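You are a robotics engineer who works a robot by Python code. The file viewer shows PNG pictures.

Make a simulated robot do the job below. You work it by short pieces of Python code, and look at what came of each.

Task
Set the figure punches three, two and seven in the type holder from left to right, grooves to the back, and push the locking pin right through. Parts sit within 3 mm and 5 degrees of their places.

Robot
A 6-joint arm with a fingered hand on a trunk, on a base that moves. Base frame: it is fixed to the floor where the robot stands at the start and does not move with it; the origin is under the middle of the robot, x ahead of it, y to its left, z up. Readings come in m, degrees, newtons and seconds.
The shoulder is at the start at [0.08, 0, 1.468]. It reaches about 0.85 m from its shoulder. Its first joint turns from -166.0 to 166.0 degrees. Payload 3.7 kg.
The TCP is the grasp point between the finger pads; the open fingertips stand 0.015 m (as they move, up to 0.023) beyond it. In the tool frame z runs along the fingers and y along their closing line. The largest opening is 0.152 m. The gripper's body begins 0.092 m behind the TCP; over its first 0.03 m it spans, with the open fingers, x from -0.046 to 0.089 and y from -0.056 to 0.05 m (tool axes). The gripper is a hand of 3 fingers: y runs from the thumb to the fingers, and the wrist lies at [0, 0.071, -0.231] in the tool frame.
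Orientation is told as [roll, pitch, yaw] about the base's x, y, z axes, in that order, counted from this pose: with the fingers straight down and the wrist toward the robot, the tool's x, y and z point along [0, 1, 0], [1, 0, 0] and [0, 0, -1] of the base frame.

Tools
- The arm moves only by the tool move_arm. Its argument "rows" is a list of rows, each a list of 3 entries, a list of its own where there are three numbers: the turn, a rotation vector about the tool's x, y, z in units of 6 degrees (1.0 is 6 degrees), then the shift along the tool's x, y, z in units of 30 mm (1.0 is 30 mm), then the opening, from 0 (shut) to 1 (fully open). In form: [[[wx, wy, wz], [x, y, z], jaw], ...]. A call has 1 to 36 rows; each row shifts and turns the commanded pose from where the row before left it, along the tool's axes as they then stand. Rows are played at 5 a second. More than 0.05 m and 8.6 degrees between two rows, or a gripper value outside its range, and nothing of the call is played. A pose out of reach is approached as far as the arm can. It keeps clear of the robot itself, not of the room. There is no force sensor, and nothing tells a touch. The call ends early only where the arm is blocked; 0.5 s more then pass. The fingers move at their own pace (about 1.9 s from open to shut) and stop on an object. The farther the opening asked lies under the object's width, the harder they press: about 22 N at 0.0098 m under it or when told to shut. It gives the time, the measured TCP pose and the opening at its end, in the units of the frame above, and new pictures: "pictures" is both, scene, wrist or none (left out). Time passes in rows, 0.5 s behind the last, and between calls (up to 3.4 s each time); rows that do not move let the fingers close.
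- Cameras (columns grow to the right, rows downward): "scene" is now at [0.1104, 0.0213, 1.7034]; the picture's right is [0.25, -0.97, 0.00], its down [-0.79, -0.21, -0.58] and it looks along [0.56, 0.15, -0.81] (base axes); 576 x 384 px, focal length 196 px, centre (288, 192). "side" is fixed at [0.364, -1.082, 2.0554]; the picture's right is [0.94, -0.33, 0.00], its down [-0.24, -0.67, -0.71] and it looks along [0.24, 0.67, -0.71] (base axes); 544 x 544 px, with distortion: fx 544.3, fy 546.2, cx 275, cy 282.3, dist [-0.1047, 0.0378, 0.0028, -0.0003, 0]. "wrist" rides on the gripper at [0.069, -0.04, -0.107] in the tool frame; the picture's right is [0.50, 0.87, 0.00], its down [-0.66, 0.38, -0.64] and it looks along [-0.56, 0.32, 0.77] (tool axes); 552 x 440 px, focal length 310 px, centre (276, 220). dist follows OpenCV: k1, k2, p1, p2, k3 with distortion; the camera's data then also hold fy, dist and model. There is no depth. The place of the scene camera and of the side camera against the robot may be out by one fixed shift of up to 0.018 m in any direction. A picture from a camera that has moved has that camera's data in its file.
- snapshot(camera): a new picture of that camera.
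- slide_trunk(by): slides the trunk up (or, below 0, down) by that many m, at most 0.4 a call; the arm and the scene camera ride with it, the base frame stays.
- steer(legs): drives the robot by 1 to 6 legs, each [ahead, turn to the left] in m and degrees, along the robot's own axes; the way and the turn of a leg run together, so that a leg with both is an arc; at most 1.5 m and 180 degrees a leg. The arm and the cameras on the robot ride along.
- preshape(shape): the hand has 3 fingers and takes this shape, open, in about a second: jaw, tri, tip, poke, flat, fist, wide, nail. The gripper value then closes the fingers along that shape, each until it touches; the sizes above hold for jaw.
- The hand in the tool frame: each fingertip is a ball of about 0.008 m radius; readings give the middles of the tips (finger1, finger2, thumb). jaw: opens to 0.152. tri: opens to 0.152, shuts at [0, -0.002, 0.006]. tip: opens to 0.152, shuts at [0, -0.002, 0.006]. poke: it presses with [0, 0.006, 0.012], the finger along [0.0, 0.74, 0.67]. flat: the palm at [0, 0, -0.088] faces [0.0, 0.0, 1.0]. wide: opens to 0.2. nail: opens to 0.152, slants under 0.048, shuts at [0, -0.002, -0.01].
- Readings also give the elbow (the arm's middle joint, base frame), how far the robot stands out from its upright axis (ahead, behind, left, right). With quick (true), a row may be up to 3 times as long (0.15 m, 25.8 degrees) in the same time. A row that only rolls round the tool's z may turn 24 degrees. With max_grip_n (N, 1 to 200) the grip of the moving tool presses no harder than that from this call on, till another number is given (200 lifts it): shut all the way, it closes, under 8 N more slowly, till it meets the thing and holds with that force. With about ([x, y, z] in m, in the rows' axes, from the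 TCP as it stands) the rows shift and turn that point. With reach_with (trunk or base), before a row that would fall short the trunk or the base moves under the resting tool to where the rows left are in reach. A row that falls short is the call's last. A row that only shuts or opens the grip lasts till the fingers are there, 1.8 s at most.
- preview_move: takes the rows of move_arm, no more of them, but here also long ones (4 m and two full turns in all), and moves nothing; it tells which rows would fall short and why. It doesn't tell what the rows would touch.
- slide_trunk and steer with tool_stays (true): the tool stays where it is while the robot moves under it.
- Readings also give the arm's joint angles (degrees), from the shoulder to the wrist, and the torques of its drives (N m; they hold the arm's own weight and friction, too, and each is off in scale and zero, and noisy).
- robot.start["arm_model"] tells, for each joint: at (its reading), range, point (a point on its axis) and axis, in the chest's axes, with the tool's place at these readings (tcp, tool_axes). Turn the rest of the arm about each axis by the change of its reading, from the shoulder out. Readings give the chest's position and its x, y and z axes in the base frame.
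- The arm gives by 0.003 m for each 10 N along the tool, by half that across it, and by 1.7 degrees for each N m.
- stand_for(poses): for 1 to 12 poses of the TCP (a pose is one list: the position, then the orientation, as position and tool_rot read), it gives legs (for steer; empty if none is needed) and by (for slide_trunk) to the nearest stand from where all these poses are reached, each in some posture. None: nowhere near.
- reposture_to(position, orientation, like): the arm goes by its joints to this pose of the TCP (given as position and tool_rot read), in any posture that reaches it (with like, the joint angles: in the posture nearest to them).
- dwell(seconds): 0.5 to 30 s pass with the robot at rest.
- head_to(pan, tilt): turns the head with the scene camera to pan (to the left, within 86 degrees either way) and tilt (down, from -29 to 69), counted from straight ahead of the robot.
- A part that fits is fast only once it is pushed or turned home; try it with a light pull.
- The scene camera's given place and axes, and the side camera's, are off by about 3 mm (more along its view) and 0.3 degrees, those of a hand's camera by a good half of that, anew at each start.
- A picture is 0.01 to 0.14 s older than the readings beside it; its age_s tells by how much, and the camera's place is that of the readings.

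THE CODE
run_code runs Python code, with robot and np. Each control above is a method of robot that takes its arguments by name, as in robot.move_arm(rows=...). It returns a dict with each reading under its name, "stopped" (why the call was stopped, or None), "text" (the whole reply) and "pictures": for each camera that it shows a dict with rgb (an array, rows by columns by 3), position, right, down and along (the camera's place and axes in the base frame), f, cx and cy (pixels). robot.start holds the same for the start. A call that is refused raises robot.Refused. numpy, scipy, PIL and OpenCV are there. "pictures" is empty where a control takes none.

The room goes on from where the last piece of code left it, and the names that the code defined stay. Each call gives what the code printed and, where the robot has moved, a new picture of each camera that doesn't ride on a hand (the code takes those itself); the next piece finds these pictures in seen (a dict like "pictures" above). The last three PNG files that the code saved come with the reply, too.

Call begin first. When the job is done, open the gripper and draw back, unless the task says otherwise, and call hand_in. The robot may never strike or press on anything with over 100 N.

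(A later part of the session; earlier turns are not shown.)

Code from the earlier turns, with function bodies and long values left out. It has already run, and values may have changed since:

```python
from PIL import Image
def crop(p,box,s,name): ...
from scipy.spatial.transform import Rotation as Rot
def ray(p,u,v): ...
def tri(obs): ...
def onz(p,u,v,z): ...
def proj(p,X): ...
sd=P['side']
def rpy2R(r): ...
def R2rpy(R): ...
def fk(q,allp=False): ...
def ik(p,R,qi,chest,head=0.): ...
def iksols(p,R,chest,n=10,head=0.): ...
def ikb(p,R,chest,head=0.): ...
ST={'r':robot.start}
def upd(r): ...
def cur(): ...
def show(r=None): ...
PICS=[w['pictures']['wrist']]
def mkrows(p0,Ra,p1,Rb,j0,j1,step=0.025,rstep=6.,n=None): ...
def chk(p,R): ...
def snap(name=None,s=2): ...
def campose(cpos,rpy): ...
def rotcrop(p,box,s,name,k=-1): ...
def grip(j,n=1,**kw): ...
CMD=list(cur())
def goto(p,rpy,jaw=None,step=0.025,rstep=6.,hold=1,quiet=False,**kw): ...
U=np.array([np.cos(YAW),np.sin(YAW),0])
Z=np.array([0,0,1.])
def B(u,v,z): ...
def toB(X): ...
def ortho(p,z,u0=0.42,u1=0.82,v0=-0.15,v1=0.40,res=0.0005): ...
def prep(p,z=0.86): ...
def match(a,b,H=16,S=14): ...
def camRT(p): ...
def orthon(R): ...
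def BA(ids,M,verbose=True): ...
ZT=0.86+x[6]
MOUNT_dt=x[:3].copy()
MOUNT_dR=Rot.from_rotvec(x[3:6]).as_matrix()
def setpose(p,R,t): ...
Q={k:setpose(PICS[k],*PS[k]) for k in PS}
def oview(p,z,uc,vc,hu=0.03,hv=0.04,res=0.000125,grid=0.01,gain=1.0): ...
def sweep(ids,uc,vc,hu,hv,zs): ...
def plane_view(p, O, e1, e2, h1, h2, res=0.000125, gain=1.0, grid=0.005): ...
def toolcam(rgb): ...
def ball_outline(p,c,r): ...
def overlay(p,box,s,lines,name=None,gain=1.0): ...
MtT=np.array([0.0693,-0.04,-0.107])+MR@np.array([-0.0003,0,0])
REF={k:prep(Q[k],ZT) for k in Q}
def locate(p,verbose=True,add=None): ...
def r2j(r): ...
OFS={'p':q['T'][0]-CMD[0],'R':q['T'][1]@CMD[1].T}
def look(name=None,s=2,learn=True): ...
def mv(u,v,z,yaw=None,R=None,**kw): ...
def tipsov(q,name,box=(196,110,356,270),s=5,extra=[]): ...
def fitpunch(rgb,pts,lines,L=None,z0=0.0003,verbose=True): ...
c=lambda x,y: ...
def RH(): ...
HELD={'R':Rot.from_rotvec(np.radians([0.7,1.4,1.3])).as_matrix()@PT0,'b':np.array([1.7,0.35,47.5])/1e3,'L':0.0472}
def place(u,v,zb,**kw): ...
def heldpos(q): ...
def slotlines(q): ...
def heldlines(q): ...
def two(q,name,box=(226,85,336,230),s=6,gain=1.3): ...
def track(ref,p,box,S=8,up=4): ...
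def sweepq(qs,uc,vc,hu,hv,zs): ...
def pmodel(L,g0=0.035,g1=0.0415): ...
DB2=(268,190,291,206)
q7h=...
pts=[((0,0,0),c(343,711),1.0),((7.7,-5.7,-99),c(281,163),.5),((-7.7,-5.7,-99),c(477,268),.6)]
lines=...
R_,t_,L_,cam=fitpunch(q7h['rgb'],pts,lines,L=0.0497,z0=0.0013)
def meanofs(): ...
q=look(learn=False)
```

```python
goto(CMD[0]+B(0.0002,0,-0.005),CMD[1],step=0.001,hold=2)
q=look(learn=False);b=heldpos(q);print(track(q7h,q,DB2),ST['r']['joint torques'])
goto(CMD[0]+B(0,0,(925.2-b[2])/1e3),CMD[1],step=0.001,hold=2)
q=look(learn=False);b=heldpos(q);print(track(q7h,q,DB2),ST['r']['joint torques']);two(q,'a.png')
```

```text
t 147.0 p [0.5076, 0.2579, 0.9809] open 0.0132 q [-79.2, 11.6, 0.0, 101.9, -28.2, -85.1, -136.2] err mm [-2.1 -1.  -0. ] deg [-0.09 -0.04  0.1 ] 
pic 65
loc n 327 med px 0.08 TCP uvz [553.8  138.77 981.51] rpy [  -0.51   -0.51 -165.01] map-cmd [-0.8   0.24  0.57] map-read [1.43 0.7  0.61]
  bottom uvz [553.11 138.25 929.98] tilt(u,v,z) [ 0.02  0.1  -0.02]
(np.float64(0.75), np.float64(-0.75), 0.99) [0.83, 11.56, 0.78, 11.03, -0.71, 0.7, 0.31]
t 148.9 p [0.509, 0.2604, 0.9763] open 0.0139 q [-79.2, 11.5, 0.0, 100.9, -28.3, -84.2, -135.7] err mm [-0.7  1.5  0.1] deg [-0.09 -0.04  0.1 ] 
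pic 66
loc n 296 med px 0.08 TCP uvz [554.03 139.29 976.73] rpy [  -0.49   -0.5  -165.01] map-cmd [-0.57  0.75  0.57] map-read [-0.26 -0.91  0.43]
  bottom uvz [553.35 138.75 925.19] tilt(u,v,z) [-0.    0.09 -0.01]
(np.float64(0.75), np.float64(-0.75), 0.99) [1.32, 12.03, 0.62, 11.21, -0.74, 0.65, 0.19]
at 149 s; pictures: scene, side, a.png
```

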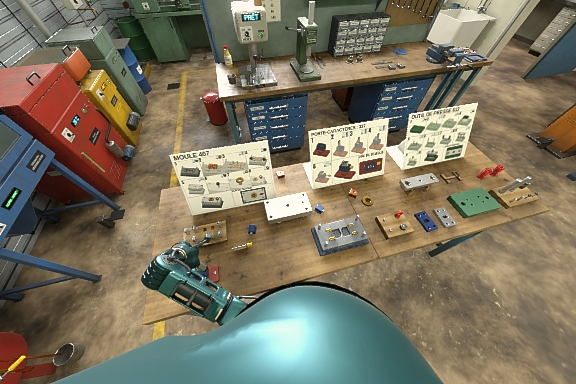

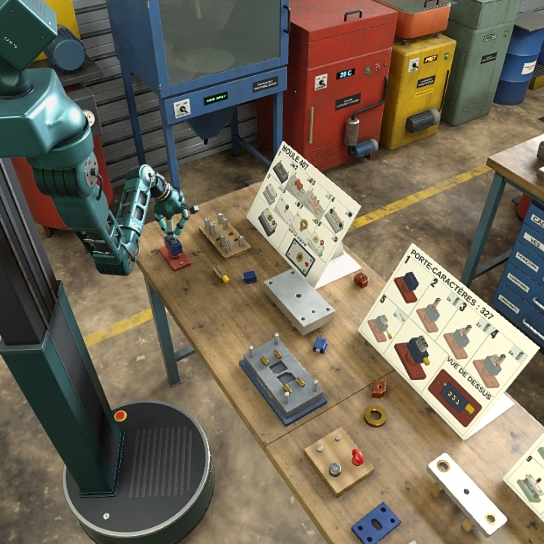

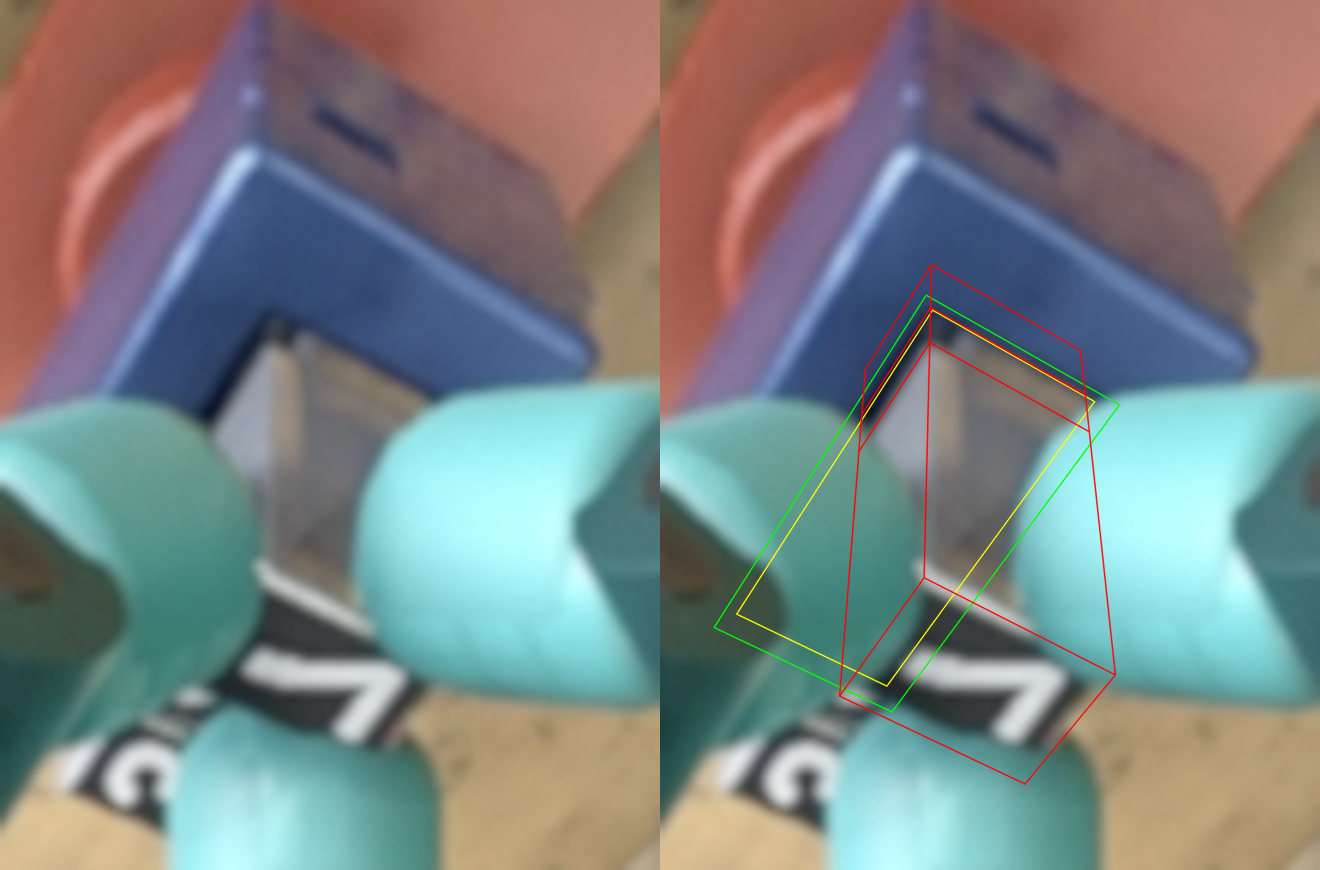

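```python
ims=[]
for j in (0.068,0.09,0.112,0.15):
    grip(j,2);p=snap();ims.append(overlay(p,(226,115,326,255),3.2,[],gain=1.3))
Image.fromarray(np.hstack(ims)).save('a.png')
goto(CMD[0]+[0,0,0.025],CMD[1],step=0.006,hold=2)
qa=look()
mv(540,180,1000,yaw=180,hold=2);qb=look()
for vv in (0.1626,0.1506,0.1385): print(sweepq([qa,qb],0.553,vv,0.005,0.004,np.arange(0.958,0.978,0.0002)))
Image.fromarray(np.hstack([oview(q,0.9622,0.553,0.150,0.02,0.03,res=0.0001,grid=0.005,gain=1.2) for q in (qa,qb)])).save('b.png')
```

```text
open 0.0132 tips [[0.0115, 0.0071, 0.0061], [-0.0119, 0.0071, 0.0067], [-0.0001, -0.0132, 0.0055]] p [0.5091, 0.2605, 0.9763] [-0.4, -0.4, -164.9] None
pic 67
open 0.012 tips [[0.0115, 0.0071, 0.0061], [-0.0132, 0.0066, 0.0062], [-0.0005, -0.0131, 0.006]] p [0.509, 0.2604, 0.9766] [-0.4, -0.4, -164.9] None
pic 68
open 0.0171 tips [[0.0141, 0.0082, 0.0061], [-0.0148, 0.0081, 0.0066], [-0.0002, -0.0157, 0.0058]] p [0.509, 0.2605, 0.9766] [-0.4, -0.4, -164.9] None
pic 69
open 0.0231 tips [[0.0166, 0.01, 0.0061], [-0.0171, 0.0094, 0.0056], [-0.0003, -0.02, 0.0054]] p [0.509, 0.2605, 0.9765] [-0.4, -0.4, -164.9] None
pic 70
t 153.5 p [0.5085, 0.2573, 1.0004] open 0.0232 q [-79.2, 12.6, 0.0, 104.8, -28.1, -88.6, -138.1] err mm [-1.2 -1.6 -0.8] deg [-0.09 -0.04  0.1 ] 
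pic 71
loc n 361 med px 0.07 TCP uvz [ 553.88  138.96 1000.89] rpy [  -0.53   -0.5  -165.03] map-cmd [-0.72  0.42 -0.27] map-read [0.77 1.67 0.49]
t 154.8 p [0.4865, 0.2966, 1.0012] open 0.0232 q [-86.5, 19.3, 0.0, 94.7, -37.9, -96.7, -119.6] err mm [-0.5  0.8  0.9] deg [ 0.01 -0.   -0.23] 
pic 72
loc n 267 med px 0.08 TCP uvz [ 540.97  180.05 1001.21] rpy [  0.02   0.25 179.8 ] map-cmd [0.25 0.47 0.95] map-read [ 0.53 -0.45  0.01]
(np.float64(0.9621999999999995), np.float64(0.7560340715720373))
(np.float64(0.9617999999999995), np.float64(0.983683874987102))
(np.float64(0.9617999999999995), np.float64(0.9890189021831155))
at 155 s; pictures: scene, side, a.png, b.png
```

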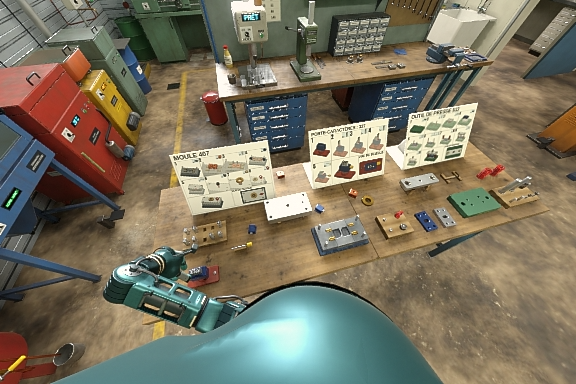

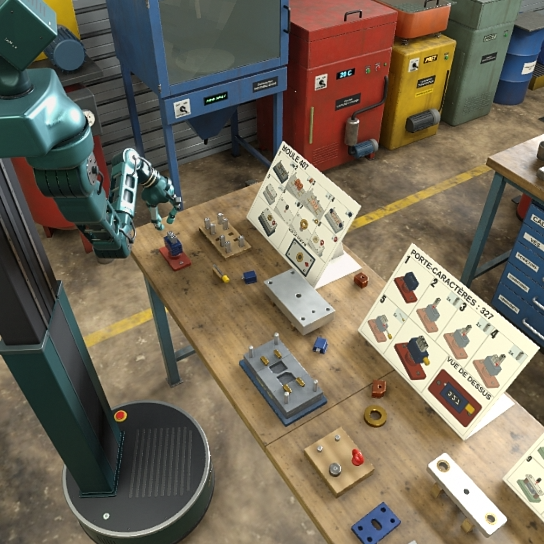

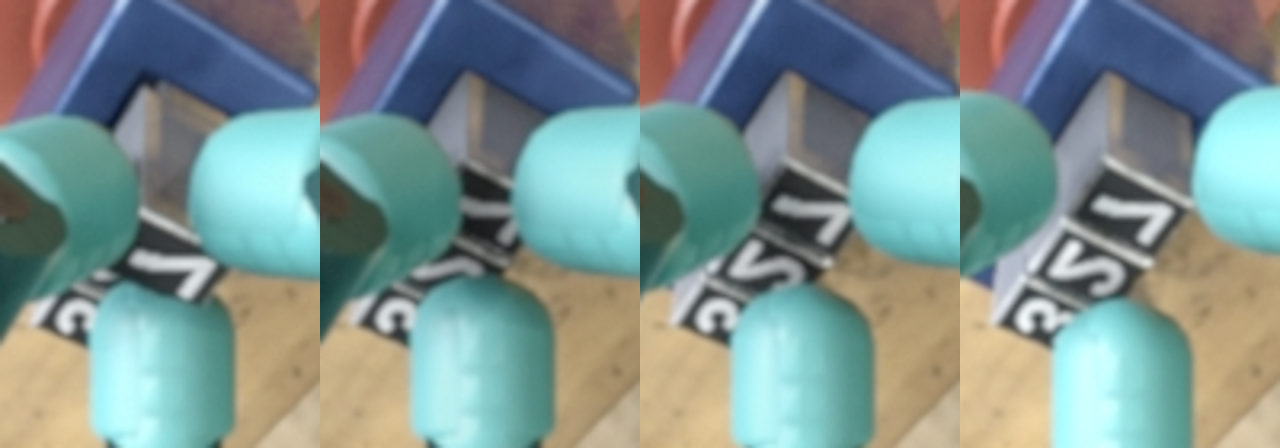

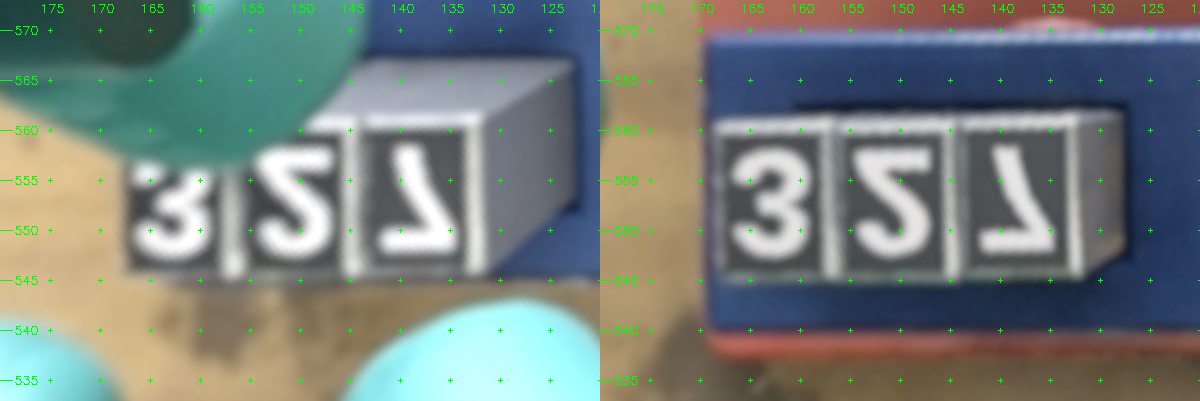

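```python
ims=[]
for k,zz in ((69,0.006),(5,-0.010)):
    cam=toolcam(PICS[k]['rgb']);cam['position']=MtT;L=[]
    for az in (-150,-156):
        d=np.array([np.cos(np.radians(az)),np.sin(np.radians(az)),0])
        L+=[proj(cam,np.array([d*0.016,d*0.0827])+[0,0,zz]),ball_outline(cam,d*0.0827+[0,0,zz],0.003)]
    ims.append(overlay(cam,(100,130,330,320),2.8,L))
Image.fromarray(np.hstack(ims)).save('a.png')
print('leg foot',toB(onz(sd,172,384,0.0)),'base now',toB(np.r_[ST['r']['robot x, y, heading'][:2],0]))
for su,sv in [(0.26,0.05),(0.26,0.12),(0.28,-0.33)]:
    S=B(su,sv,0);hd=0.;ch=S-[0.08,0,0]+[0,0,1.468]
    print('shoulder',su,sv)
    for nm,p in [('knob',B(0.634,-0.054,0.893)),('knob up',B(0.634,-0.054,0.97)),('pre',B(0.561,0.03,0.93)),('in',B(0.561,0.11,0.93)),('push',B(0.561,0.15,0.93)),('over',B(0.561,0.15,1.0))]:
        print('  ',nm,[[np.round(q).astype(int).tolist() for q in ikb(p,rpy2R([0,0,yaw]),ch)] for yaw in (223.5,103.5)])
```

```text
leg foot [0.4736 0.3032 0.    ] base now [ 0.1857 -0.1023  0.    ]
shoulder 0.26 0.05
   knob [[[11, 7, 0, 88, 33, -73, 122]], [[-8, 13, 0, 80, -40, -89, -96]]]
   knob up [[[11, 9, 0, 103, 32, -86, 131]], [[-8, 14, 0, 96, -41, -101, -107]]]
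   pre [[[0, -8, 0, 114, 27, -76, 137]], [[-23, 1, 0, 104, -42, -107, -93]]]
   in [[[-19, -9, 0, 114, 17, -69, 154]], []]
   push [[[-28, -8, 0, 113, 11, -67, 164]], []]
   over [[[-28, -5, 0, 126, 10, -82, 167]], []]
shoulder 0.26 0.12
   knob [[[21, 14, 0, 80, 37, -76, 112]], [[3, 15, 0, 77, -39, -82, -104]]]
   knob up [[[21, 14, 0, 95, 35, -90, 122]], [[3, 16, 0, 93, -38, -94, -114]]]
   pre [[[15, -4, 0, 110, 33, -83, 124]], [[-9, 1, 0, 104, -40, -99, -103]]]
   in [[[-2, -9, 0, 114, 26, -75, 139]], [[-24, 2, 0, 103, -42, -108, -91]]]
   push [[[-12, -9, 0, 115, 21, -71, 147]], [[-31, 3, 0, 101, -41, -112, -86]]]
   over [[[-12, -6, 0, 127, 20, -86, 153]], []]
shoulder 0.28 -0.33
   knob [[[-52, 14, 0, 79, -7, -53, -169]], [[-57, 44, 0, 27, -28, -99, -43]]]
   knob up [[[-52, 15, 0, 95, -6, -70, -171]], []]
   pre [[[-69, 16, 0, 84, -18, -64, -152]], [[-70, 45, 0, 32, -22, -111, -35]]]
   in [[[-74, 29, 0, 62, -23, -58, -143]], []]
   push [[[-77, 38, 0, 46, -26, -52, -137]], []]
   over [[[-77, 37, 0, 64, -22, -67, -145]], []]
at 155 s; pictures: a.png
```

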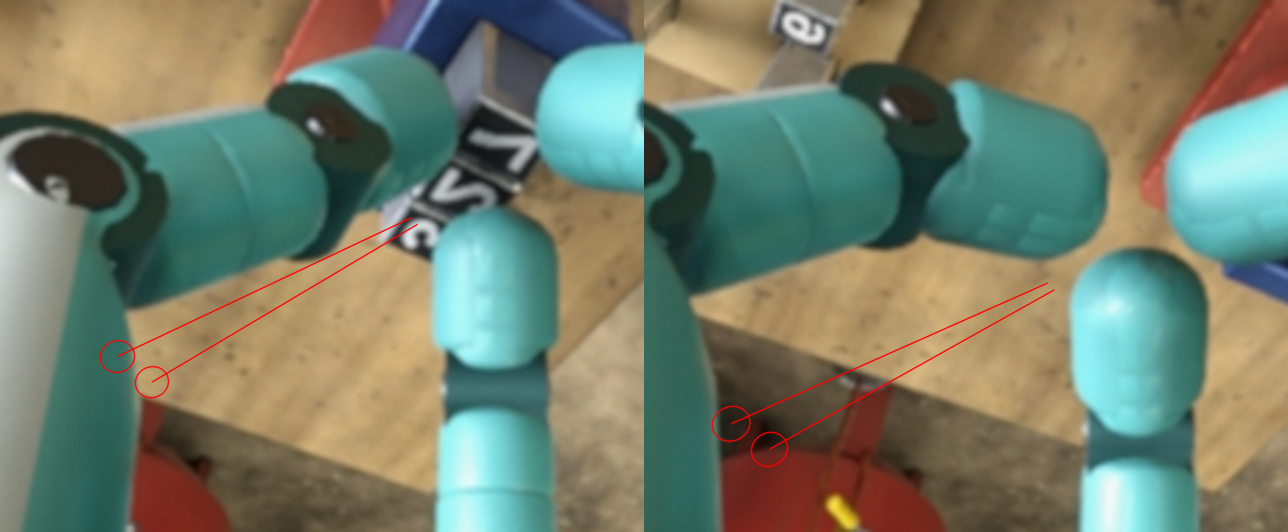

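```python
print(chk(B(0.62,0.10,1.11),rpy2R([0,0,185])))
mv(560,170,1030,yaw=185,hold=0)
mv(620,100,1110,yaw=185,hold=1,step=0.03)
r=upd(robot.steer(legs=[[-0.20,0]]));print(r['stopped'],r['robot x, y, heading'])
x_,y_,h_=r['robot x, y, heading'];d=B(0.17,0.10,0)[:2]-[x_,y_];hd=np.degrees(np.arctan2(d[1],d[0]));print(hd,np.linalg.norm(d))
r=upd(robot.steer(legs=[[0,float(hd-h_)],[float(np.linalg.norm(d)),0],[0,float(13-hd)]]));print(r['text'])
print(toB(np.r_[r['robot x, y, heading'][:2],0]),toB(r['position']))
```

```text
(array([ -70.,   26.,    0.,  110.,  -30., -105., -148.]), np.float64(0.0))
t 155.5 p [0.5076, 0.2898, 1.0301] open 0.0232 q [-82.7, 20.4, 0.0, 99.7, -34.5, -97.2, -129.7] err mm [-0.2 -0.4  1. ] deg [ 0.07  0.15 -0.23] 
t 156.9 p [0.5819, 0.2341, 1.1078] open 0.0232 q [-69.2, 25.5, 0.0, 110.7, -29.5, -105.1, -147.4] err mm [ 0.  -1.3 -1.3] deg [ 0.27  0.17 -0.33] 
None [0.0177, -0.0021, -16.1]
47.576498263488396 0.1863080589465419
clock: 165.0
position: [0.3199, 0.572, 1.1077]
tool_rot: [-0.1, -0.3, -146.0]
opening: 0.0232
shape: jaw
fingertips: [[0.0166, 0.01, 0.0061], [-0.0171, 0.0094, 0.0056], [-0.0003, -0.02, 0.0054]]
joint angles: [-69.4, 25.5, 0.0, 110.5, -29.7, -105.0, -147.3]
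joint torques: [1.27, 14.25, 0.95, 9.22, -0.52, 0.7, 0.28]
elbow: [0.2348, 0.3281, 1.1753]
trunk travel left (down, up): [-0.828, 0.012]
robot x, y, heading: [0.1354, 0.1329, 13.1]
stands out: [0.369, 0.268, 0.438, 0.304]
chest position: [0.1338, 0.1324, 1.468]
chest axes: [[0.974, 0.2266, 0.0001], [-0.2266, 0.974, 0.0001], [-0.0001, -0.0001, 1.0]]
head pan, tilt: [14.7, 54.5]
[0.1617 0.0993 0.    ] [0.4395 0.4861 1.1077]
at 165 s; pictures: scene, side
```

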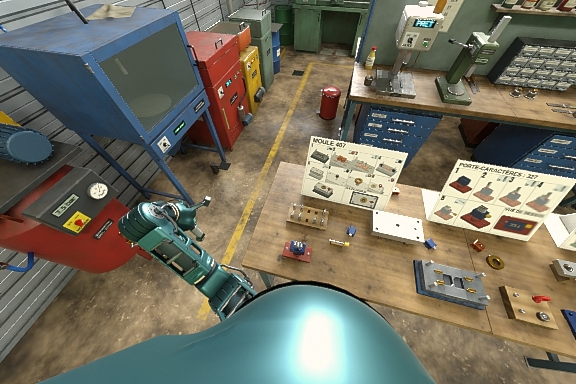

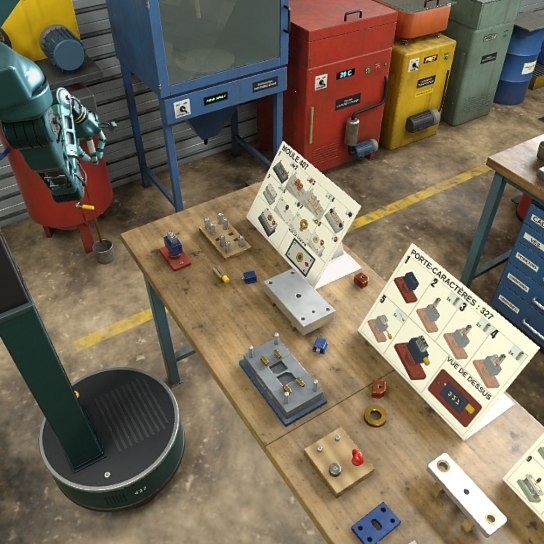

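```python
r=ST['r'];ch=np.array(r['chest position']);hd=r['robot x, y, heading'][2];Rc=Rot.from_euler('z',hd,degrees=True).as_matrix()
tp=B(0.62,0.05,1.10);s=ikb(tp,rpy2R([0,0,218]),ch,hd);print(s)
qa_=np.array(r['joint angles'])
for a in np.linspace(0,1,11):
    T,pts=fk(qa_*(1-a)+s[0]*a,True);print(toB(Rc@T[:3,3]+ch),toB(Rc@T[:3,2]),toB(Rc@pts[3]+ch))
for nm,p in [('knob',B(0.634,-0.054,0.893)),('in',B(0.561,0.11,0.93)),('push',B(0.561,0.15,0.93))]:
    print(nm,[np.round(q).astype(int).tolist() for q in ikb(p,rpy2R([0,0,218.4]),ch,hd)])
```

```text
[array([  14.2789,   16.7368,    0.    ,  123.6305,   24.9606, -105.802 ,  155.2392])]
[0.4393 0.486  1.1083] [-0.0047 -0.0002 -1.    ] [0.3022 0.2666 1.1751]
[0.4728 0.5086 1.1148] [-0.0855  0.3631 -0.9278] [0.3237 0.2519 1.1724]
[0.5317 0.5167 1.138 ] [ 0.0427  0.6639 -0.7466] [0.3423 0.2344 1.1698]
[0.6076 0.4939 1.1672] [ 0.3259  0.7834 -0.5293] [0.3576 0.2149 1.1672]
[0.683  0.4337 1.1904] [ 0.6483  0.672  -0.3579] [0.3694 0.1938 1.1648]
[0.7388 0.3432 1.1985] [ 0.8806  0.3708 -0.2949] [0.3777 0.1718 1.1623]
[0.7614 0.2402 1.1882] [ 0.9319 -0.0042 -0.3628] [0.3824 0.1494 1.16  ]
[0.7484 0.1469 1.163 ] [ 0.7856 -0.3081 -0.5366] [0.3835 0.1273 1.1577]
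[0.7092 0.0814 1.1324] [ 0.5046 -0.4231 -0.7525] [0.3813 0.1059 1.1555]
[0.6604 0.051  1.108 ] [ 0.2032 -0.3053 -0.9303] [0.376  0.0857 1.1534]
[0.62 0.05 1.1 ] [ 0.  0. -1.] [0.3679 0.0672 1.1513]
knob [[29, 14, 0, 79, 34, -71, 120]]
in [[5, -6, 0, 112, 20, -70, 149]]
push [[-4, -6, 0, 112, 14, -68, 158]]
at 165 s; pictures: none, as the robot has not moved
```

```python
r=upd(robot.reposture_to(position=tp.tolist(),orientation=[0,0,218],like=s[0].tolist()));show()
CMD[0]=tp.copy();CMD[1]=rpy2R([0,0,218])
OFS['p']=np.zeros(3);OFS['R']=np.eye(3)
goto(B(0.60,0.0,1.02),(0,0,218.4),jaw=1.0,hold=6)
p=snap('a.png')
R,t=camRT(p);R=orthon(R);q=setpose(p,R@MOUNT_dR,t+R@MOUNT_dt);a=prep(q,ZT)
for k in (0,9,10,11):
    m=np.array(match(a,REF[k],S=40))
    if len(m): print(k,len(m),np.median(m[:,4:],0)*.5,m[:,4:].std(0)*.5)
```

```text
t 171.9 p [0.5931, 0.1868, 1.0995] rot [0.0, 0.1, -141.9] open 0.0232 q [14.4, 16.7, 0.0, 123.7, 25.1, -105.8, 155.2] stopped None
t 173.9 p [0.5849, 0.1342, 1.0199] open 0.1515 q [23.9, 8.5, 0.0, 115.1, 29.1, -94.0, 141.0] err mm [ 0.   0.2 -0.1] deg [ 0.06 -0.08 -0.2 ] 
pic 73
0 25 [1.7879 0.8843] [1.2974 0.1555]
9 54 [1.7514 0.849 ] [0.0976 0.1129]
10 57 [1.7322 0.8669] [0.0931 0.0988]
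11 60 [1.6925 0.8424] [0.0933 0.0853]
at 174 s; pictures: scene, side, a.png
```

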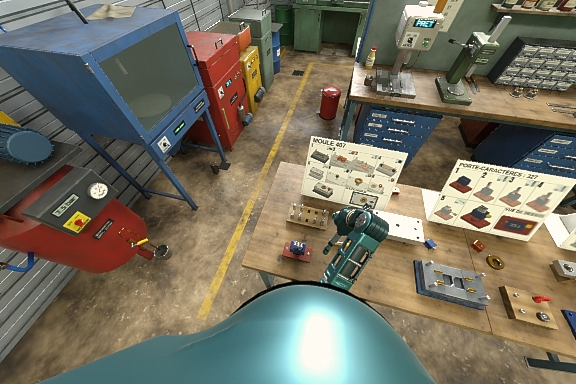

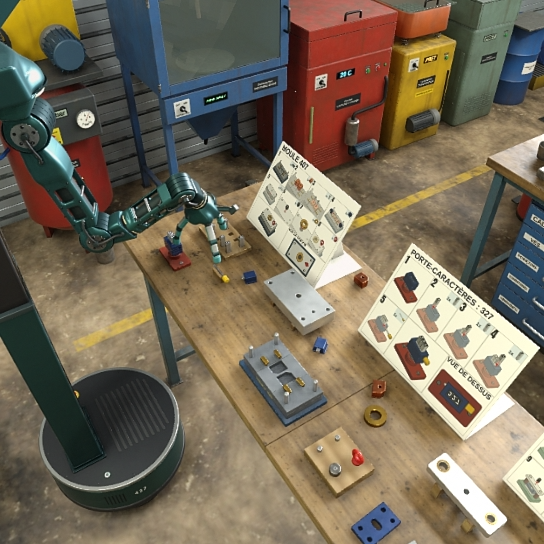

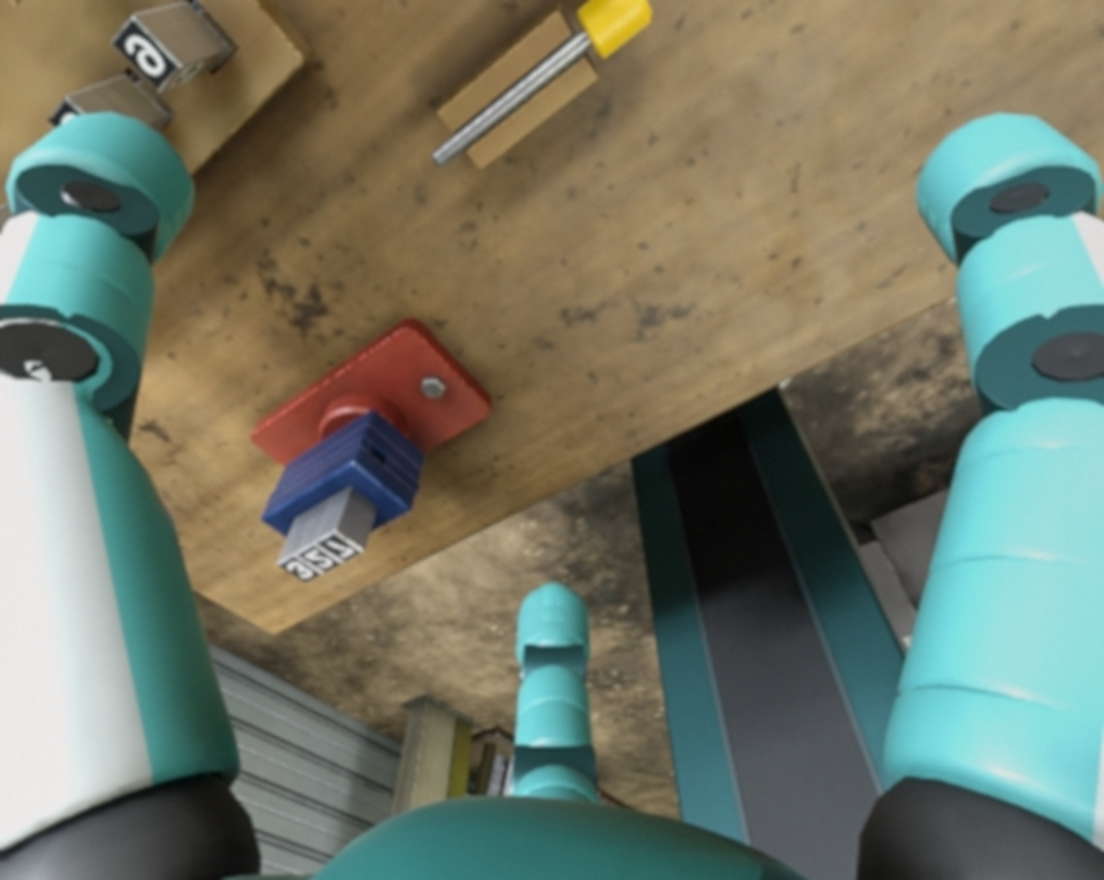

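```python
BIAS=B(-0.0005,-0.001,0)
q=locate(p);OFS['p']=q['T'][0]-CMD[0]
YP=218.4
HV=[]
for pp in [(561,30,935),(535,40,960),(520,75,985)]:
    print(chk(B(*np.array(pp)/1e3),rpy2R([0,0,YP])))
    mv(*pp,yaw=YP,hold=2,step=0.02);HV.append(look(learn=False))
Image.fromarray(np.hstack([plane_view(q,B(0.5612,0.1197,0.924),U,Z,0.012,0.014,res=0.00008,gain=1.8,grid=0.003) for q in HV+[Q[9]]])).save('a.png')
crop(HV[0],(0,0,552,440),2,'b.png')
```

```text
loc n 396 med px 0.06 TCP uvz [ 599.51   -0.29 1020.37] rpy [   0.08    0.07 -141.89] map-cmd [-0.49 -0.29  0.37] map-read [-0.59 -0.52  0.47]
(array([ 21.,  -3.,   0., 110.,  29., -78., 134.]), np.float64(0.0))
t 175.6 p [0.5394, 0.1557, 0.9344] open 0.1515 q [21.2, -3.5, 0.0, 109.7, 28.4, -77.7, 134.8] err mm [-1.2  0.8 -0.2] deg [ 0.   0.  -0.2] 
pic 74
loc n 327 med px 0.07 TCP uvz [561.69  30.17 934.25] rpy [   0.05    0.06 -141.88] map-cmd [ 0.2  -0.11 -0.37] map-read [ 1.15 -1.18 -0.15]
(array([ 21.,  -7.,   0., 119.,  28., -83., 137.]), np.float64(0.0))
t 176.7 p [0.5146, 0.1592, 0.9586] open 0.1515 q [21.1, -7.2, 0.0, 118.9, 27.9, -82.4, 137.5] err mm [ 1.6  0.4 -1. ] deg [ 0.06 -0.08 -0.2 ] 
pic 75
loc n 336 med px 0.06 TCP uvz [536.95  40.3  958.75] rpy [   0.05    0.09 -141.89] map-cmd [ 1.46  0.02 -0.88] map-read [-0.2   0.01  0.15]
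(array([ 14., -10.,   0., 128.,  24., -85., 145.]), np.float64(0.0))
t 177.7 p [0.4906, 0.1904, 0.9849] open 0.1515 q [14.1, -10.2, 0.0, 127.7, 24.0, -84.9, 145.7] err mm [0.1 0.8 0.3] deg [-0.08 -0.06 -0.2 ] 
pic 76
loc n 263 med px 0.07 TCP uvz [520.36  75.27 984.84] rpy [   0.09    0.03 -141.87] map-cmd [-0.13 -0.01  0.21] map-read [-0.36 -0.79 -0.06]
at 178 s; pictures: scene, side, a.png, b.png
```

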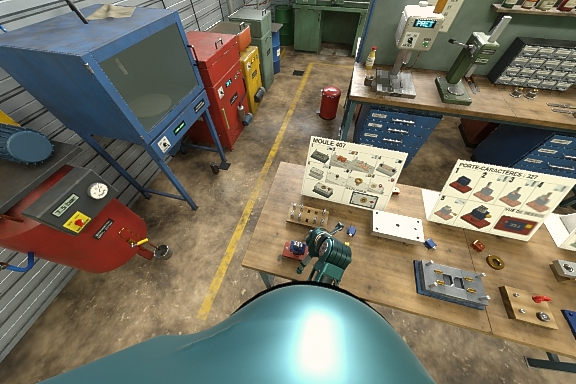

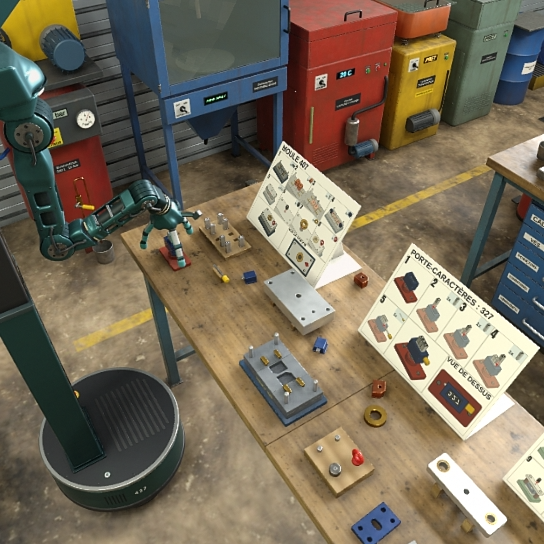

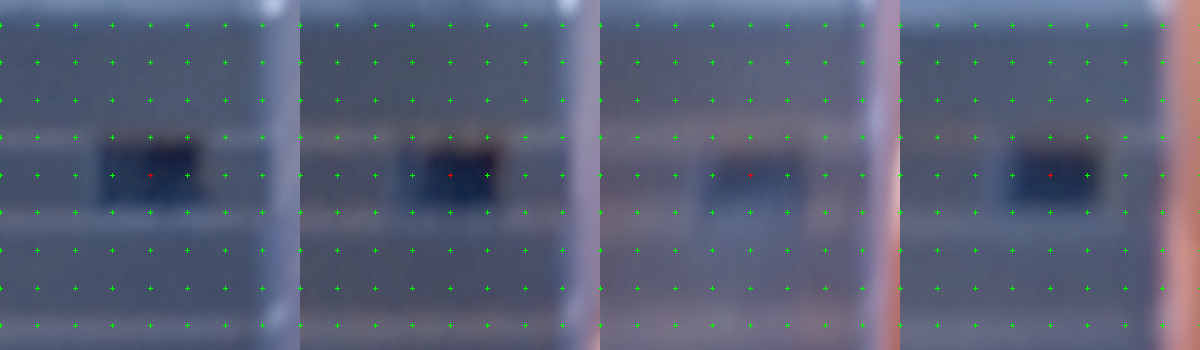

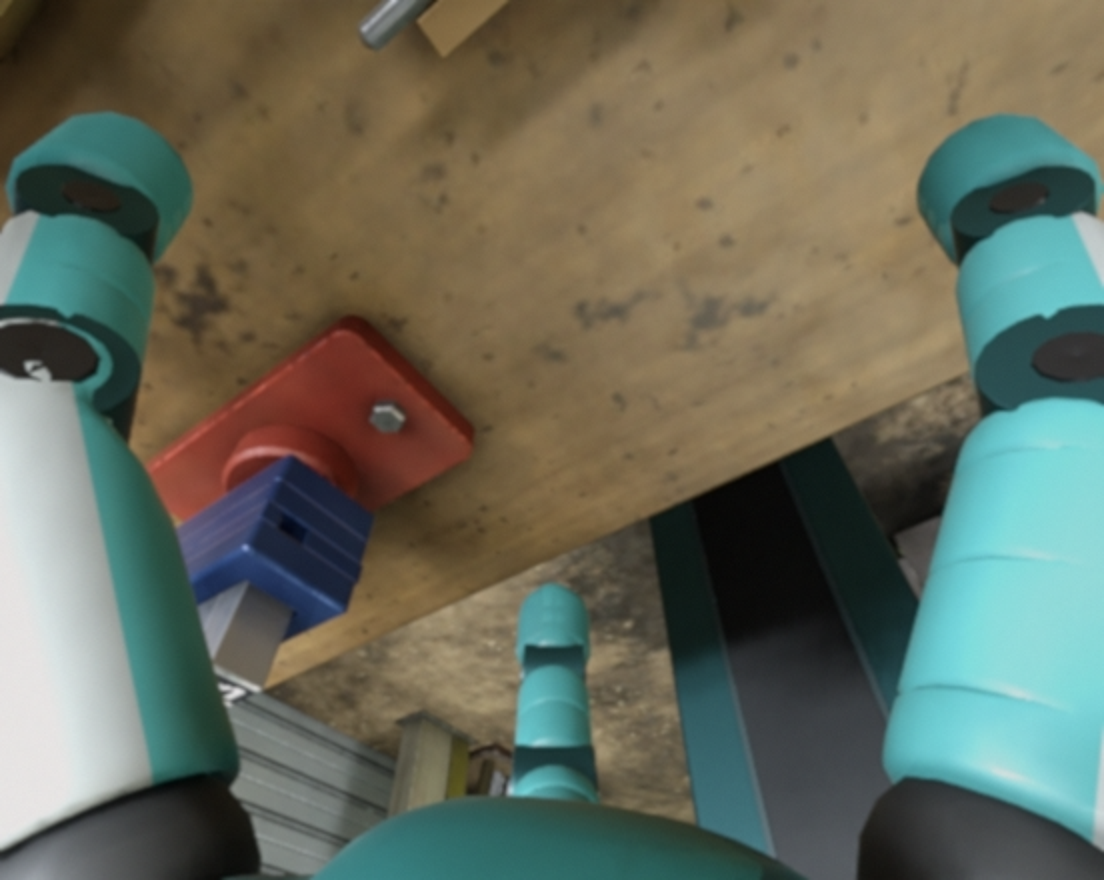

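```python
OFS['p']=B(0.0004,-0.0001,-0.0003)
PV=[]
for pp in [(585,-5,950),(634,-25,940),(660,-50,945),(610,-60,940)]:
    mv(*pp,yaw=YP,hold=2,step=0.02);PV.append(look(learn=False))
Image.fromarray(np.vstack([np.hstack([oview(q,0.887,0.634,-0.015,0.017,0.05,res=0.00015,gain=1.1,grid=0.005) for q in qq]) for qq in (PV[:2],PV[2:],(Q[10],Q[11]))])).save('a.png')
crop(PV[2],(0,0,552,440),2,'b.png')
```

```text
t 179.5 p [0.5714, 0.1254, 0.9508] open 0.1515 q [25.7, 2.9, 0.0, 106.3, 30.2, -82.3, 132.4] err mm [ 0.5 -0.3  0.5] deg [ 0.06 -0.08 -0.2 ] 
pic 77
loc n 350 med px 0.05 TCP uvz [584.68  -4.62 951.18] rpy [   0.03    0.06 -141.88] map-cmd [0.08 0.28 0.88] map-read [-0.3   0.71  0.38]
t 180.7 p [0.6235, 0.1187, 0.9389] open 0.1515 q [25.3, 11.4, 0.0, 92.7, 30.4, -77.8, 130.2] err mm [ 0.3  1.5 -1.4] deg [ 0.   0.  -0.2] 
pic 78
loc n 311 med px 0.05 TCP uvz [633.4  -25.15 939.48] rpy [   0.01    0.01 -141.88] map-cmd [-0.2  -0.25 -0.82] map-read [-0.86 -1.66  0.58]
t 181.8 p [0.6539, 0.1004, 0.9454] open 0.1515 q [26.9, 17.3, 0.0, 85.4, 31.3, -77.4, 128.1] err mm [-0.2  1.8  0.1] deg [ 0.06 -0.08 -0.2 ] 
pic 79
loc n 283 med px 0.05 TCP uvz [659.31 -49.49 945.59] rpy [  -0.      0.02 -141.88] map-cmd [-0.29  0.41  0.29] map-read [-0.5  -1.37  0.19]
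t 182.8 p [0.6076, 0.0789, 0.9411] open 0.1515 q [31.9, 10.4, 0.0, 94.3, 33.1, -81.5, 125.0] err mm [0.  1.2 0.8] deg [ 0.05 -0.22 -0.2 ] 
pic 80
loc n 274 med px 0.07 TCP uvz [609.46 -58.54 940.77] rpy [   0.06    0.13 -141.87] map-cmd [-0.14  1.36  0.47] map-read [-0.42  0.2  -0.33]
at 183 s; pictures: scene, side, a.png, b.png
```

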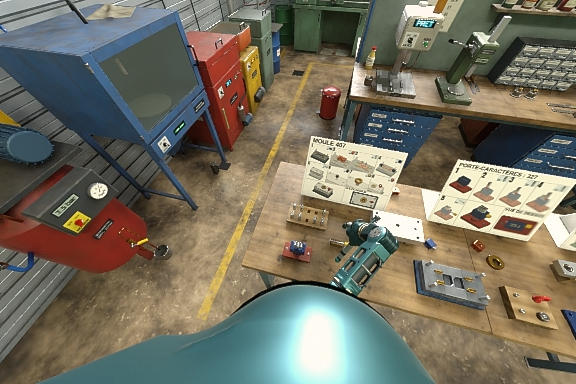

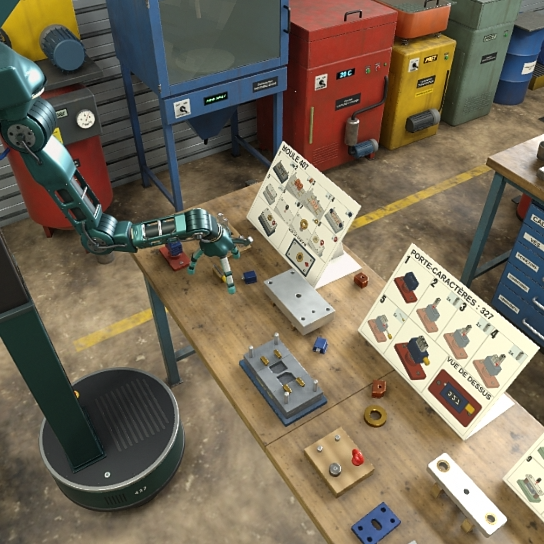

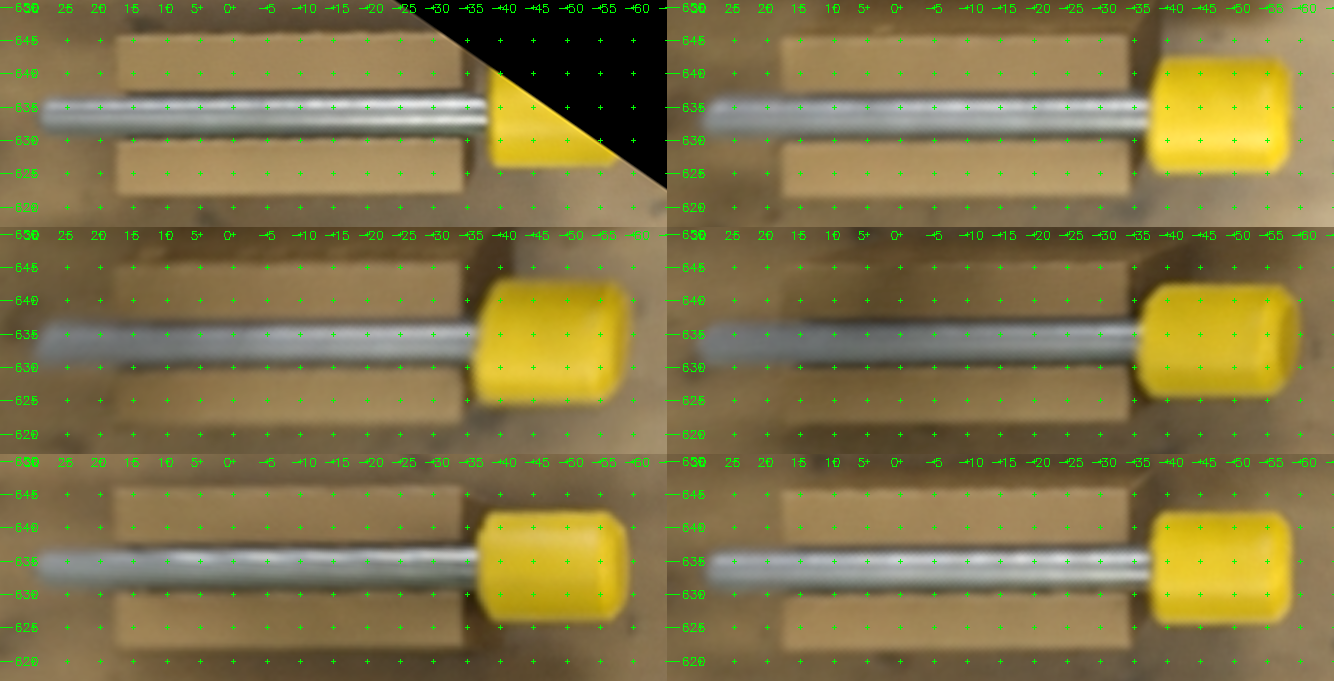

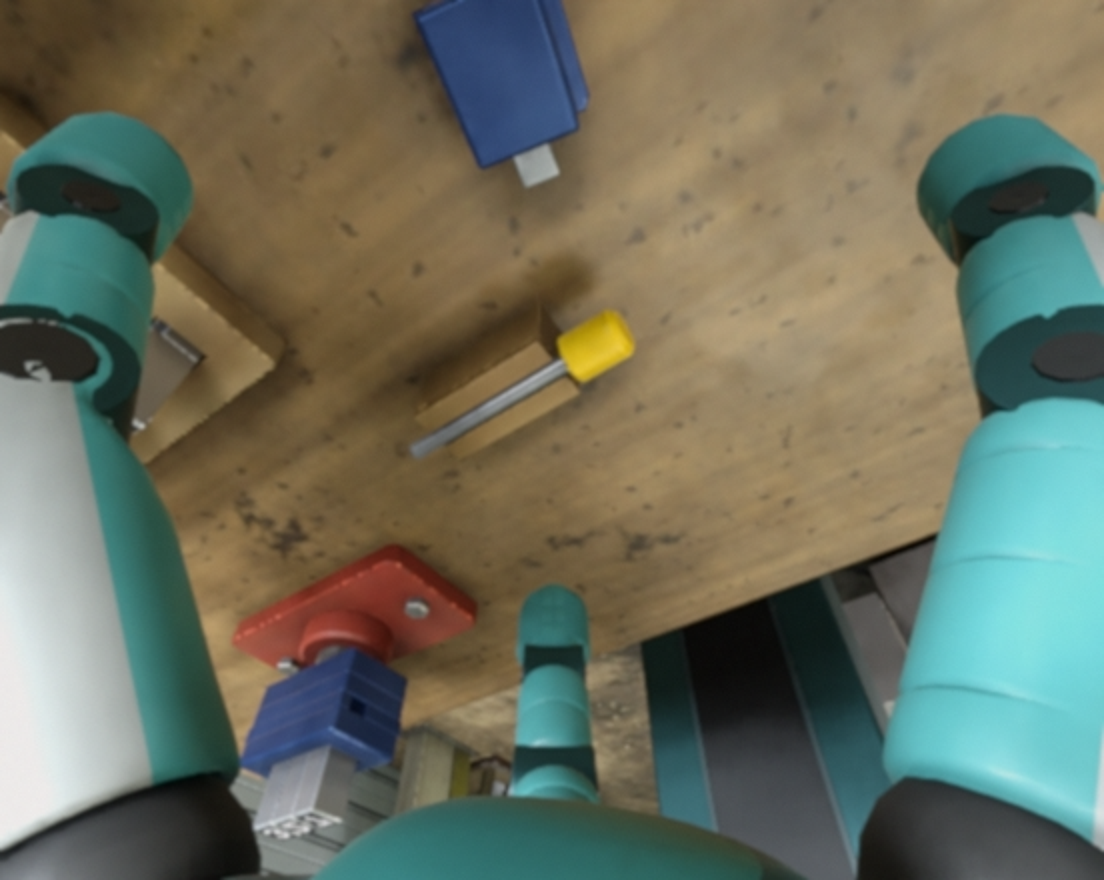

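```python
YP=218.1
G=np.array([633.3,-54.9,893.0])
OFS['p']=B(0.0,0.0004,0.0001);OFS['R']=Rot.from_euler('z',-0.28,degrees=True).as_matrix()
mv(G[0],G[1],935,yaw=YP,jaw=r2j(0.022),hold=6)
grip(r2j(0.022),2)
mv(G[0],G[1],912,yaw=YP,step=0.006,hold=2);q=look(learn=False)
d=G-toB(q['T'][0])*1e3
goto(CMD[0]+B(d[0]*0.6e-3,d[1]*0.6e-3,(d[2]+6)*1e-3),CMD[1],step=0.003,hold=2);q=look('a.png',learn=False)
print(ST['r']['fingertips'])
```

```text
t 184.7 p [0.6321, 0.0892, 0.9353] open 0.049 q [29.2, 13.7, 0.0, 88.4, 32.2, -78.0, 125.8] err mm [2.4 1.7 0.4] deg [ 0.06 -0.08 -0.18] 
open 0.0295 tips [[0.0166, 0.01, 0.0047], [-0.0166, 0.0094, 0.0042], [0.0006, -0.0223, 0.0048]] p [0.6319, 0.0892, 0.9354] [0.0, 0.1, -141.8] None
t 186.9 p [0.6299, 0.088, 0.9109] open 0.03 q [29.4, 13.4, 0.0, 83.6, 33.0, -73.8, 122.9] err mm [ 0.2  0.5 -1. ] deg [ 0.06 -0.08 -0.18] 
pic 81
loc n 160 med px 0.08 TCP uvz [633.79 -54.39 911.08] rpy [  -0.01    0.02 -141.89] map-cmd [ 0.49  0.91 -0.82] map-read [0.14 0.45 0.18]
t 188.4 p [0.6302, 0.0884, 0.8995] open 0.03 q [29.4, 13.5, 0.0, 81.0, 33.4, -71.7, 121.4] err mm [ 0.8  1.3 -0.3] deg [ 0.06 -0.08 -0.18] 
pic 82
loc n 131 med px 0.08 TCP uvz [633.5  -54.59 899.56] rpy [   0.05    0.02 -141.87] map-cmd [ 0.5   1.01 -0.26] map-read [-0.53 -0.07  0.06]
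[[0.0189, 0.0111, 0.006], [-0.0182, 0.0114, 0.0059], [0.0001, -0.0231, 0.0059]]
at 188 s; pictures: scene, side, a.png
```

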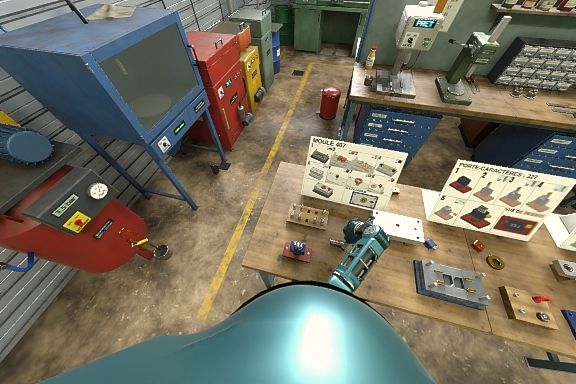

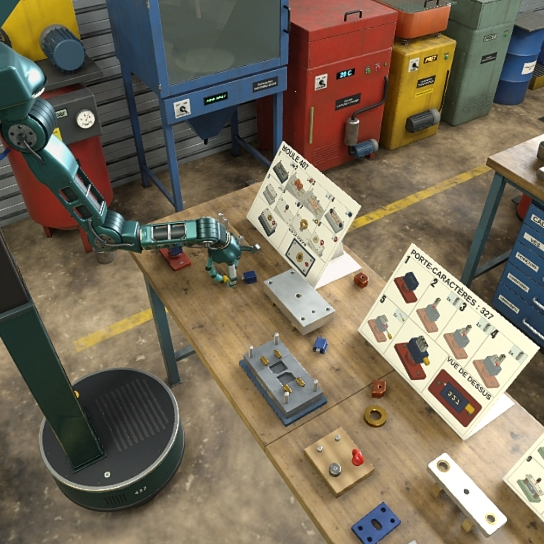

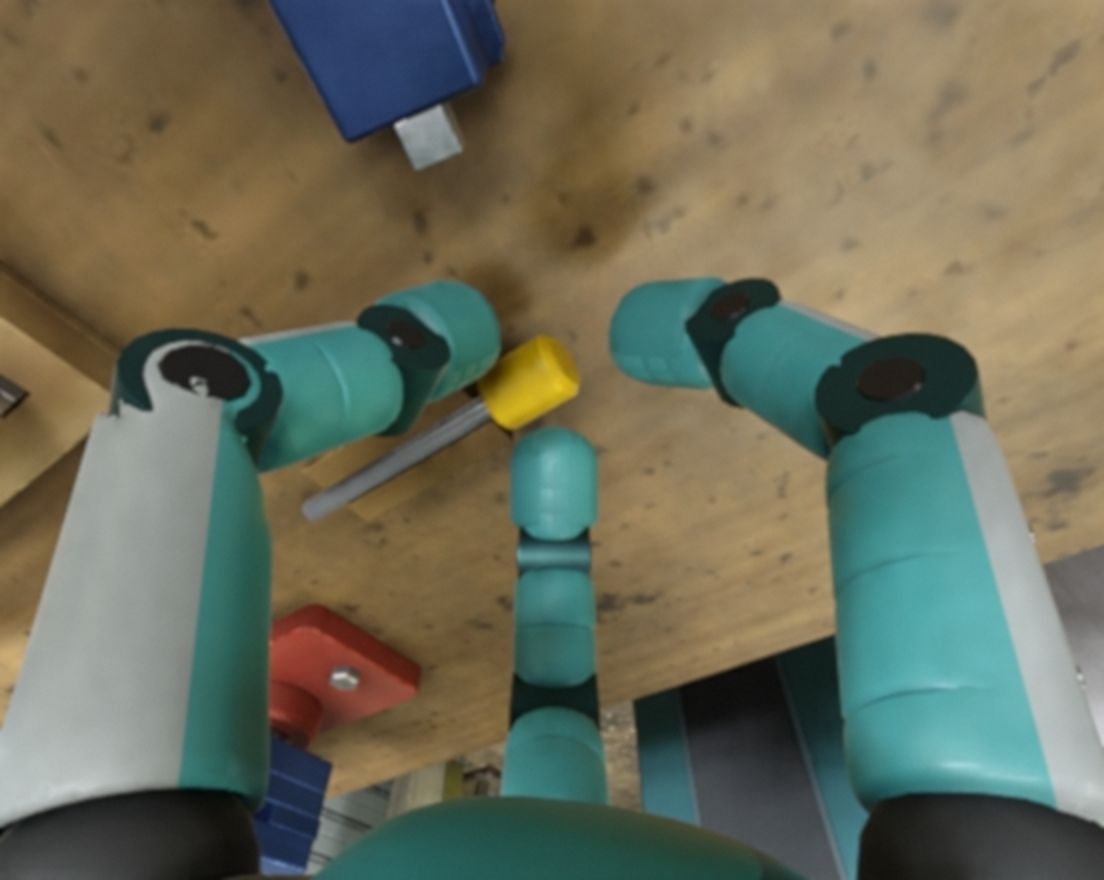

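```python
def pinlines(cam,E,d):
    # E: centre of knob's outer end face, d: unit axis toward tip
    d=d/np.linalg.norm(d);a=np.cross(d,[0,0,1.]);a/=np.linalg.norm(a);b=np.cross(d,a);t=np.linspace(0,2*np.pi,40)
    circ=lambda s,r:proj(cam,E+d*s+r*(np.cos(t)[:,None]*a+np.sin(t)[:,None]*b))
    n=np.cross(d,E-cam['position']);n/=np.linalg.norm(n)
    return [circ(0,0.0068),circ(0.0188,0.008),circ(0.0864,0.0024)]+[proj(cam,np.array([E+d*0.02,E+d*0.0856])+s*0.003*n) for s in (1,-1)]+[proj(cam,np.array([E+d*0.0012,E+d*0.0188])+s*0.008*n) for s in (1,-1)]
E0=B(0.6341,-0.058,0.8874);D0=B(0.63385,0.0284,0.8874)-E0;D0/=np.linalg.norm(D0)
PB=(135,150,315,285)
d=G-toB(q['T'][0])*1e3
goto(CMD[0]+B(*(d*1e-3)),CMD[1],step=0.002,hold=2);q=look(learn=False);qp0=q
i0=overlay(q,PB,3.6,pinlines(q,E0,D0))
grip(r2j(0.019),3);q=look(learn=False);qp1=q
i1=overlay(q,PB,3.6,pinlines(q,E0,D0))
Image.fromarray(np.hstack([i0,i1])).save('a.png')
```

```text
t 189.7 p [0.6298, 0.0878, 0.8916] open 0.03 q [29.5, 13.5, 0.0, 79.6, 33.7, -70.6, 120.5] err mm [ 0.5  1.  -1.7] deg [ 0.06 -0.08 -0.18] 
pic 83
loc n 127 med px 0.08 TCP uvz [633.14 -54.84 893.43] rpy [   0.04    0.01 -141.86] map-cmd [0.34 1.07 0.17] map-read [-0.36  0.18  1.83]
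open 0.0203 tips [[0.0162, 0.0089, 0.0062], [-0.016, 0.0092, 0.0059], [-0.0002, -0.0191, 0.0056]] p [0.6298, 0.0878, 0.8917] [0.0, 0.1, -141.8] None
pic 84
loc n 108 med px 0.08 TCP uvz [633.13 -54.79 893.53] rpy [   0.07    0.   -141.86] map-cmd [0.33 1.12 0.27] map-read [-0.38  0.23  1.83]
at 191 s; pictures: scene, side, a.png
```

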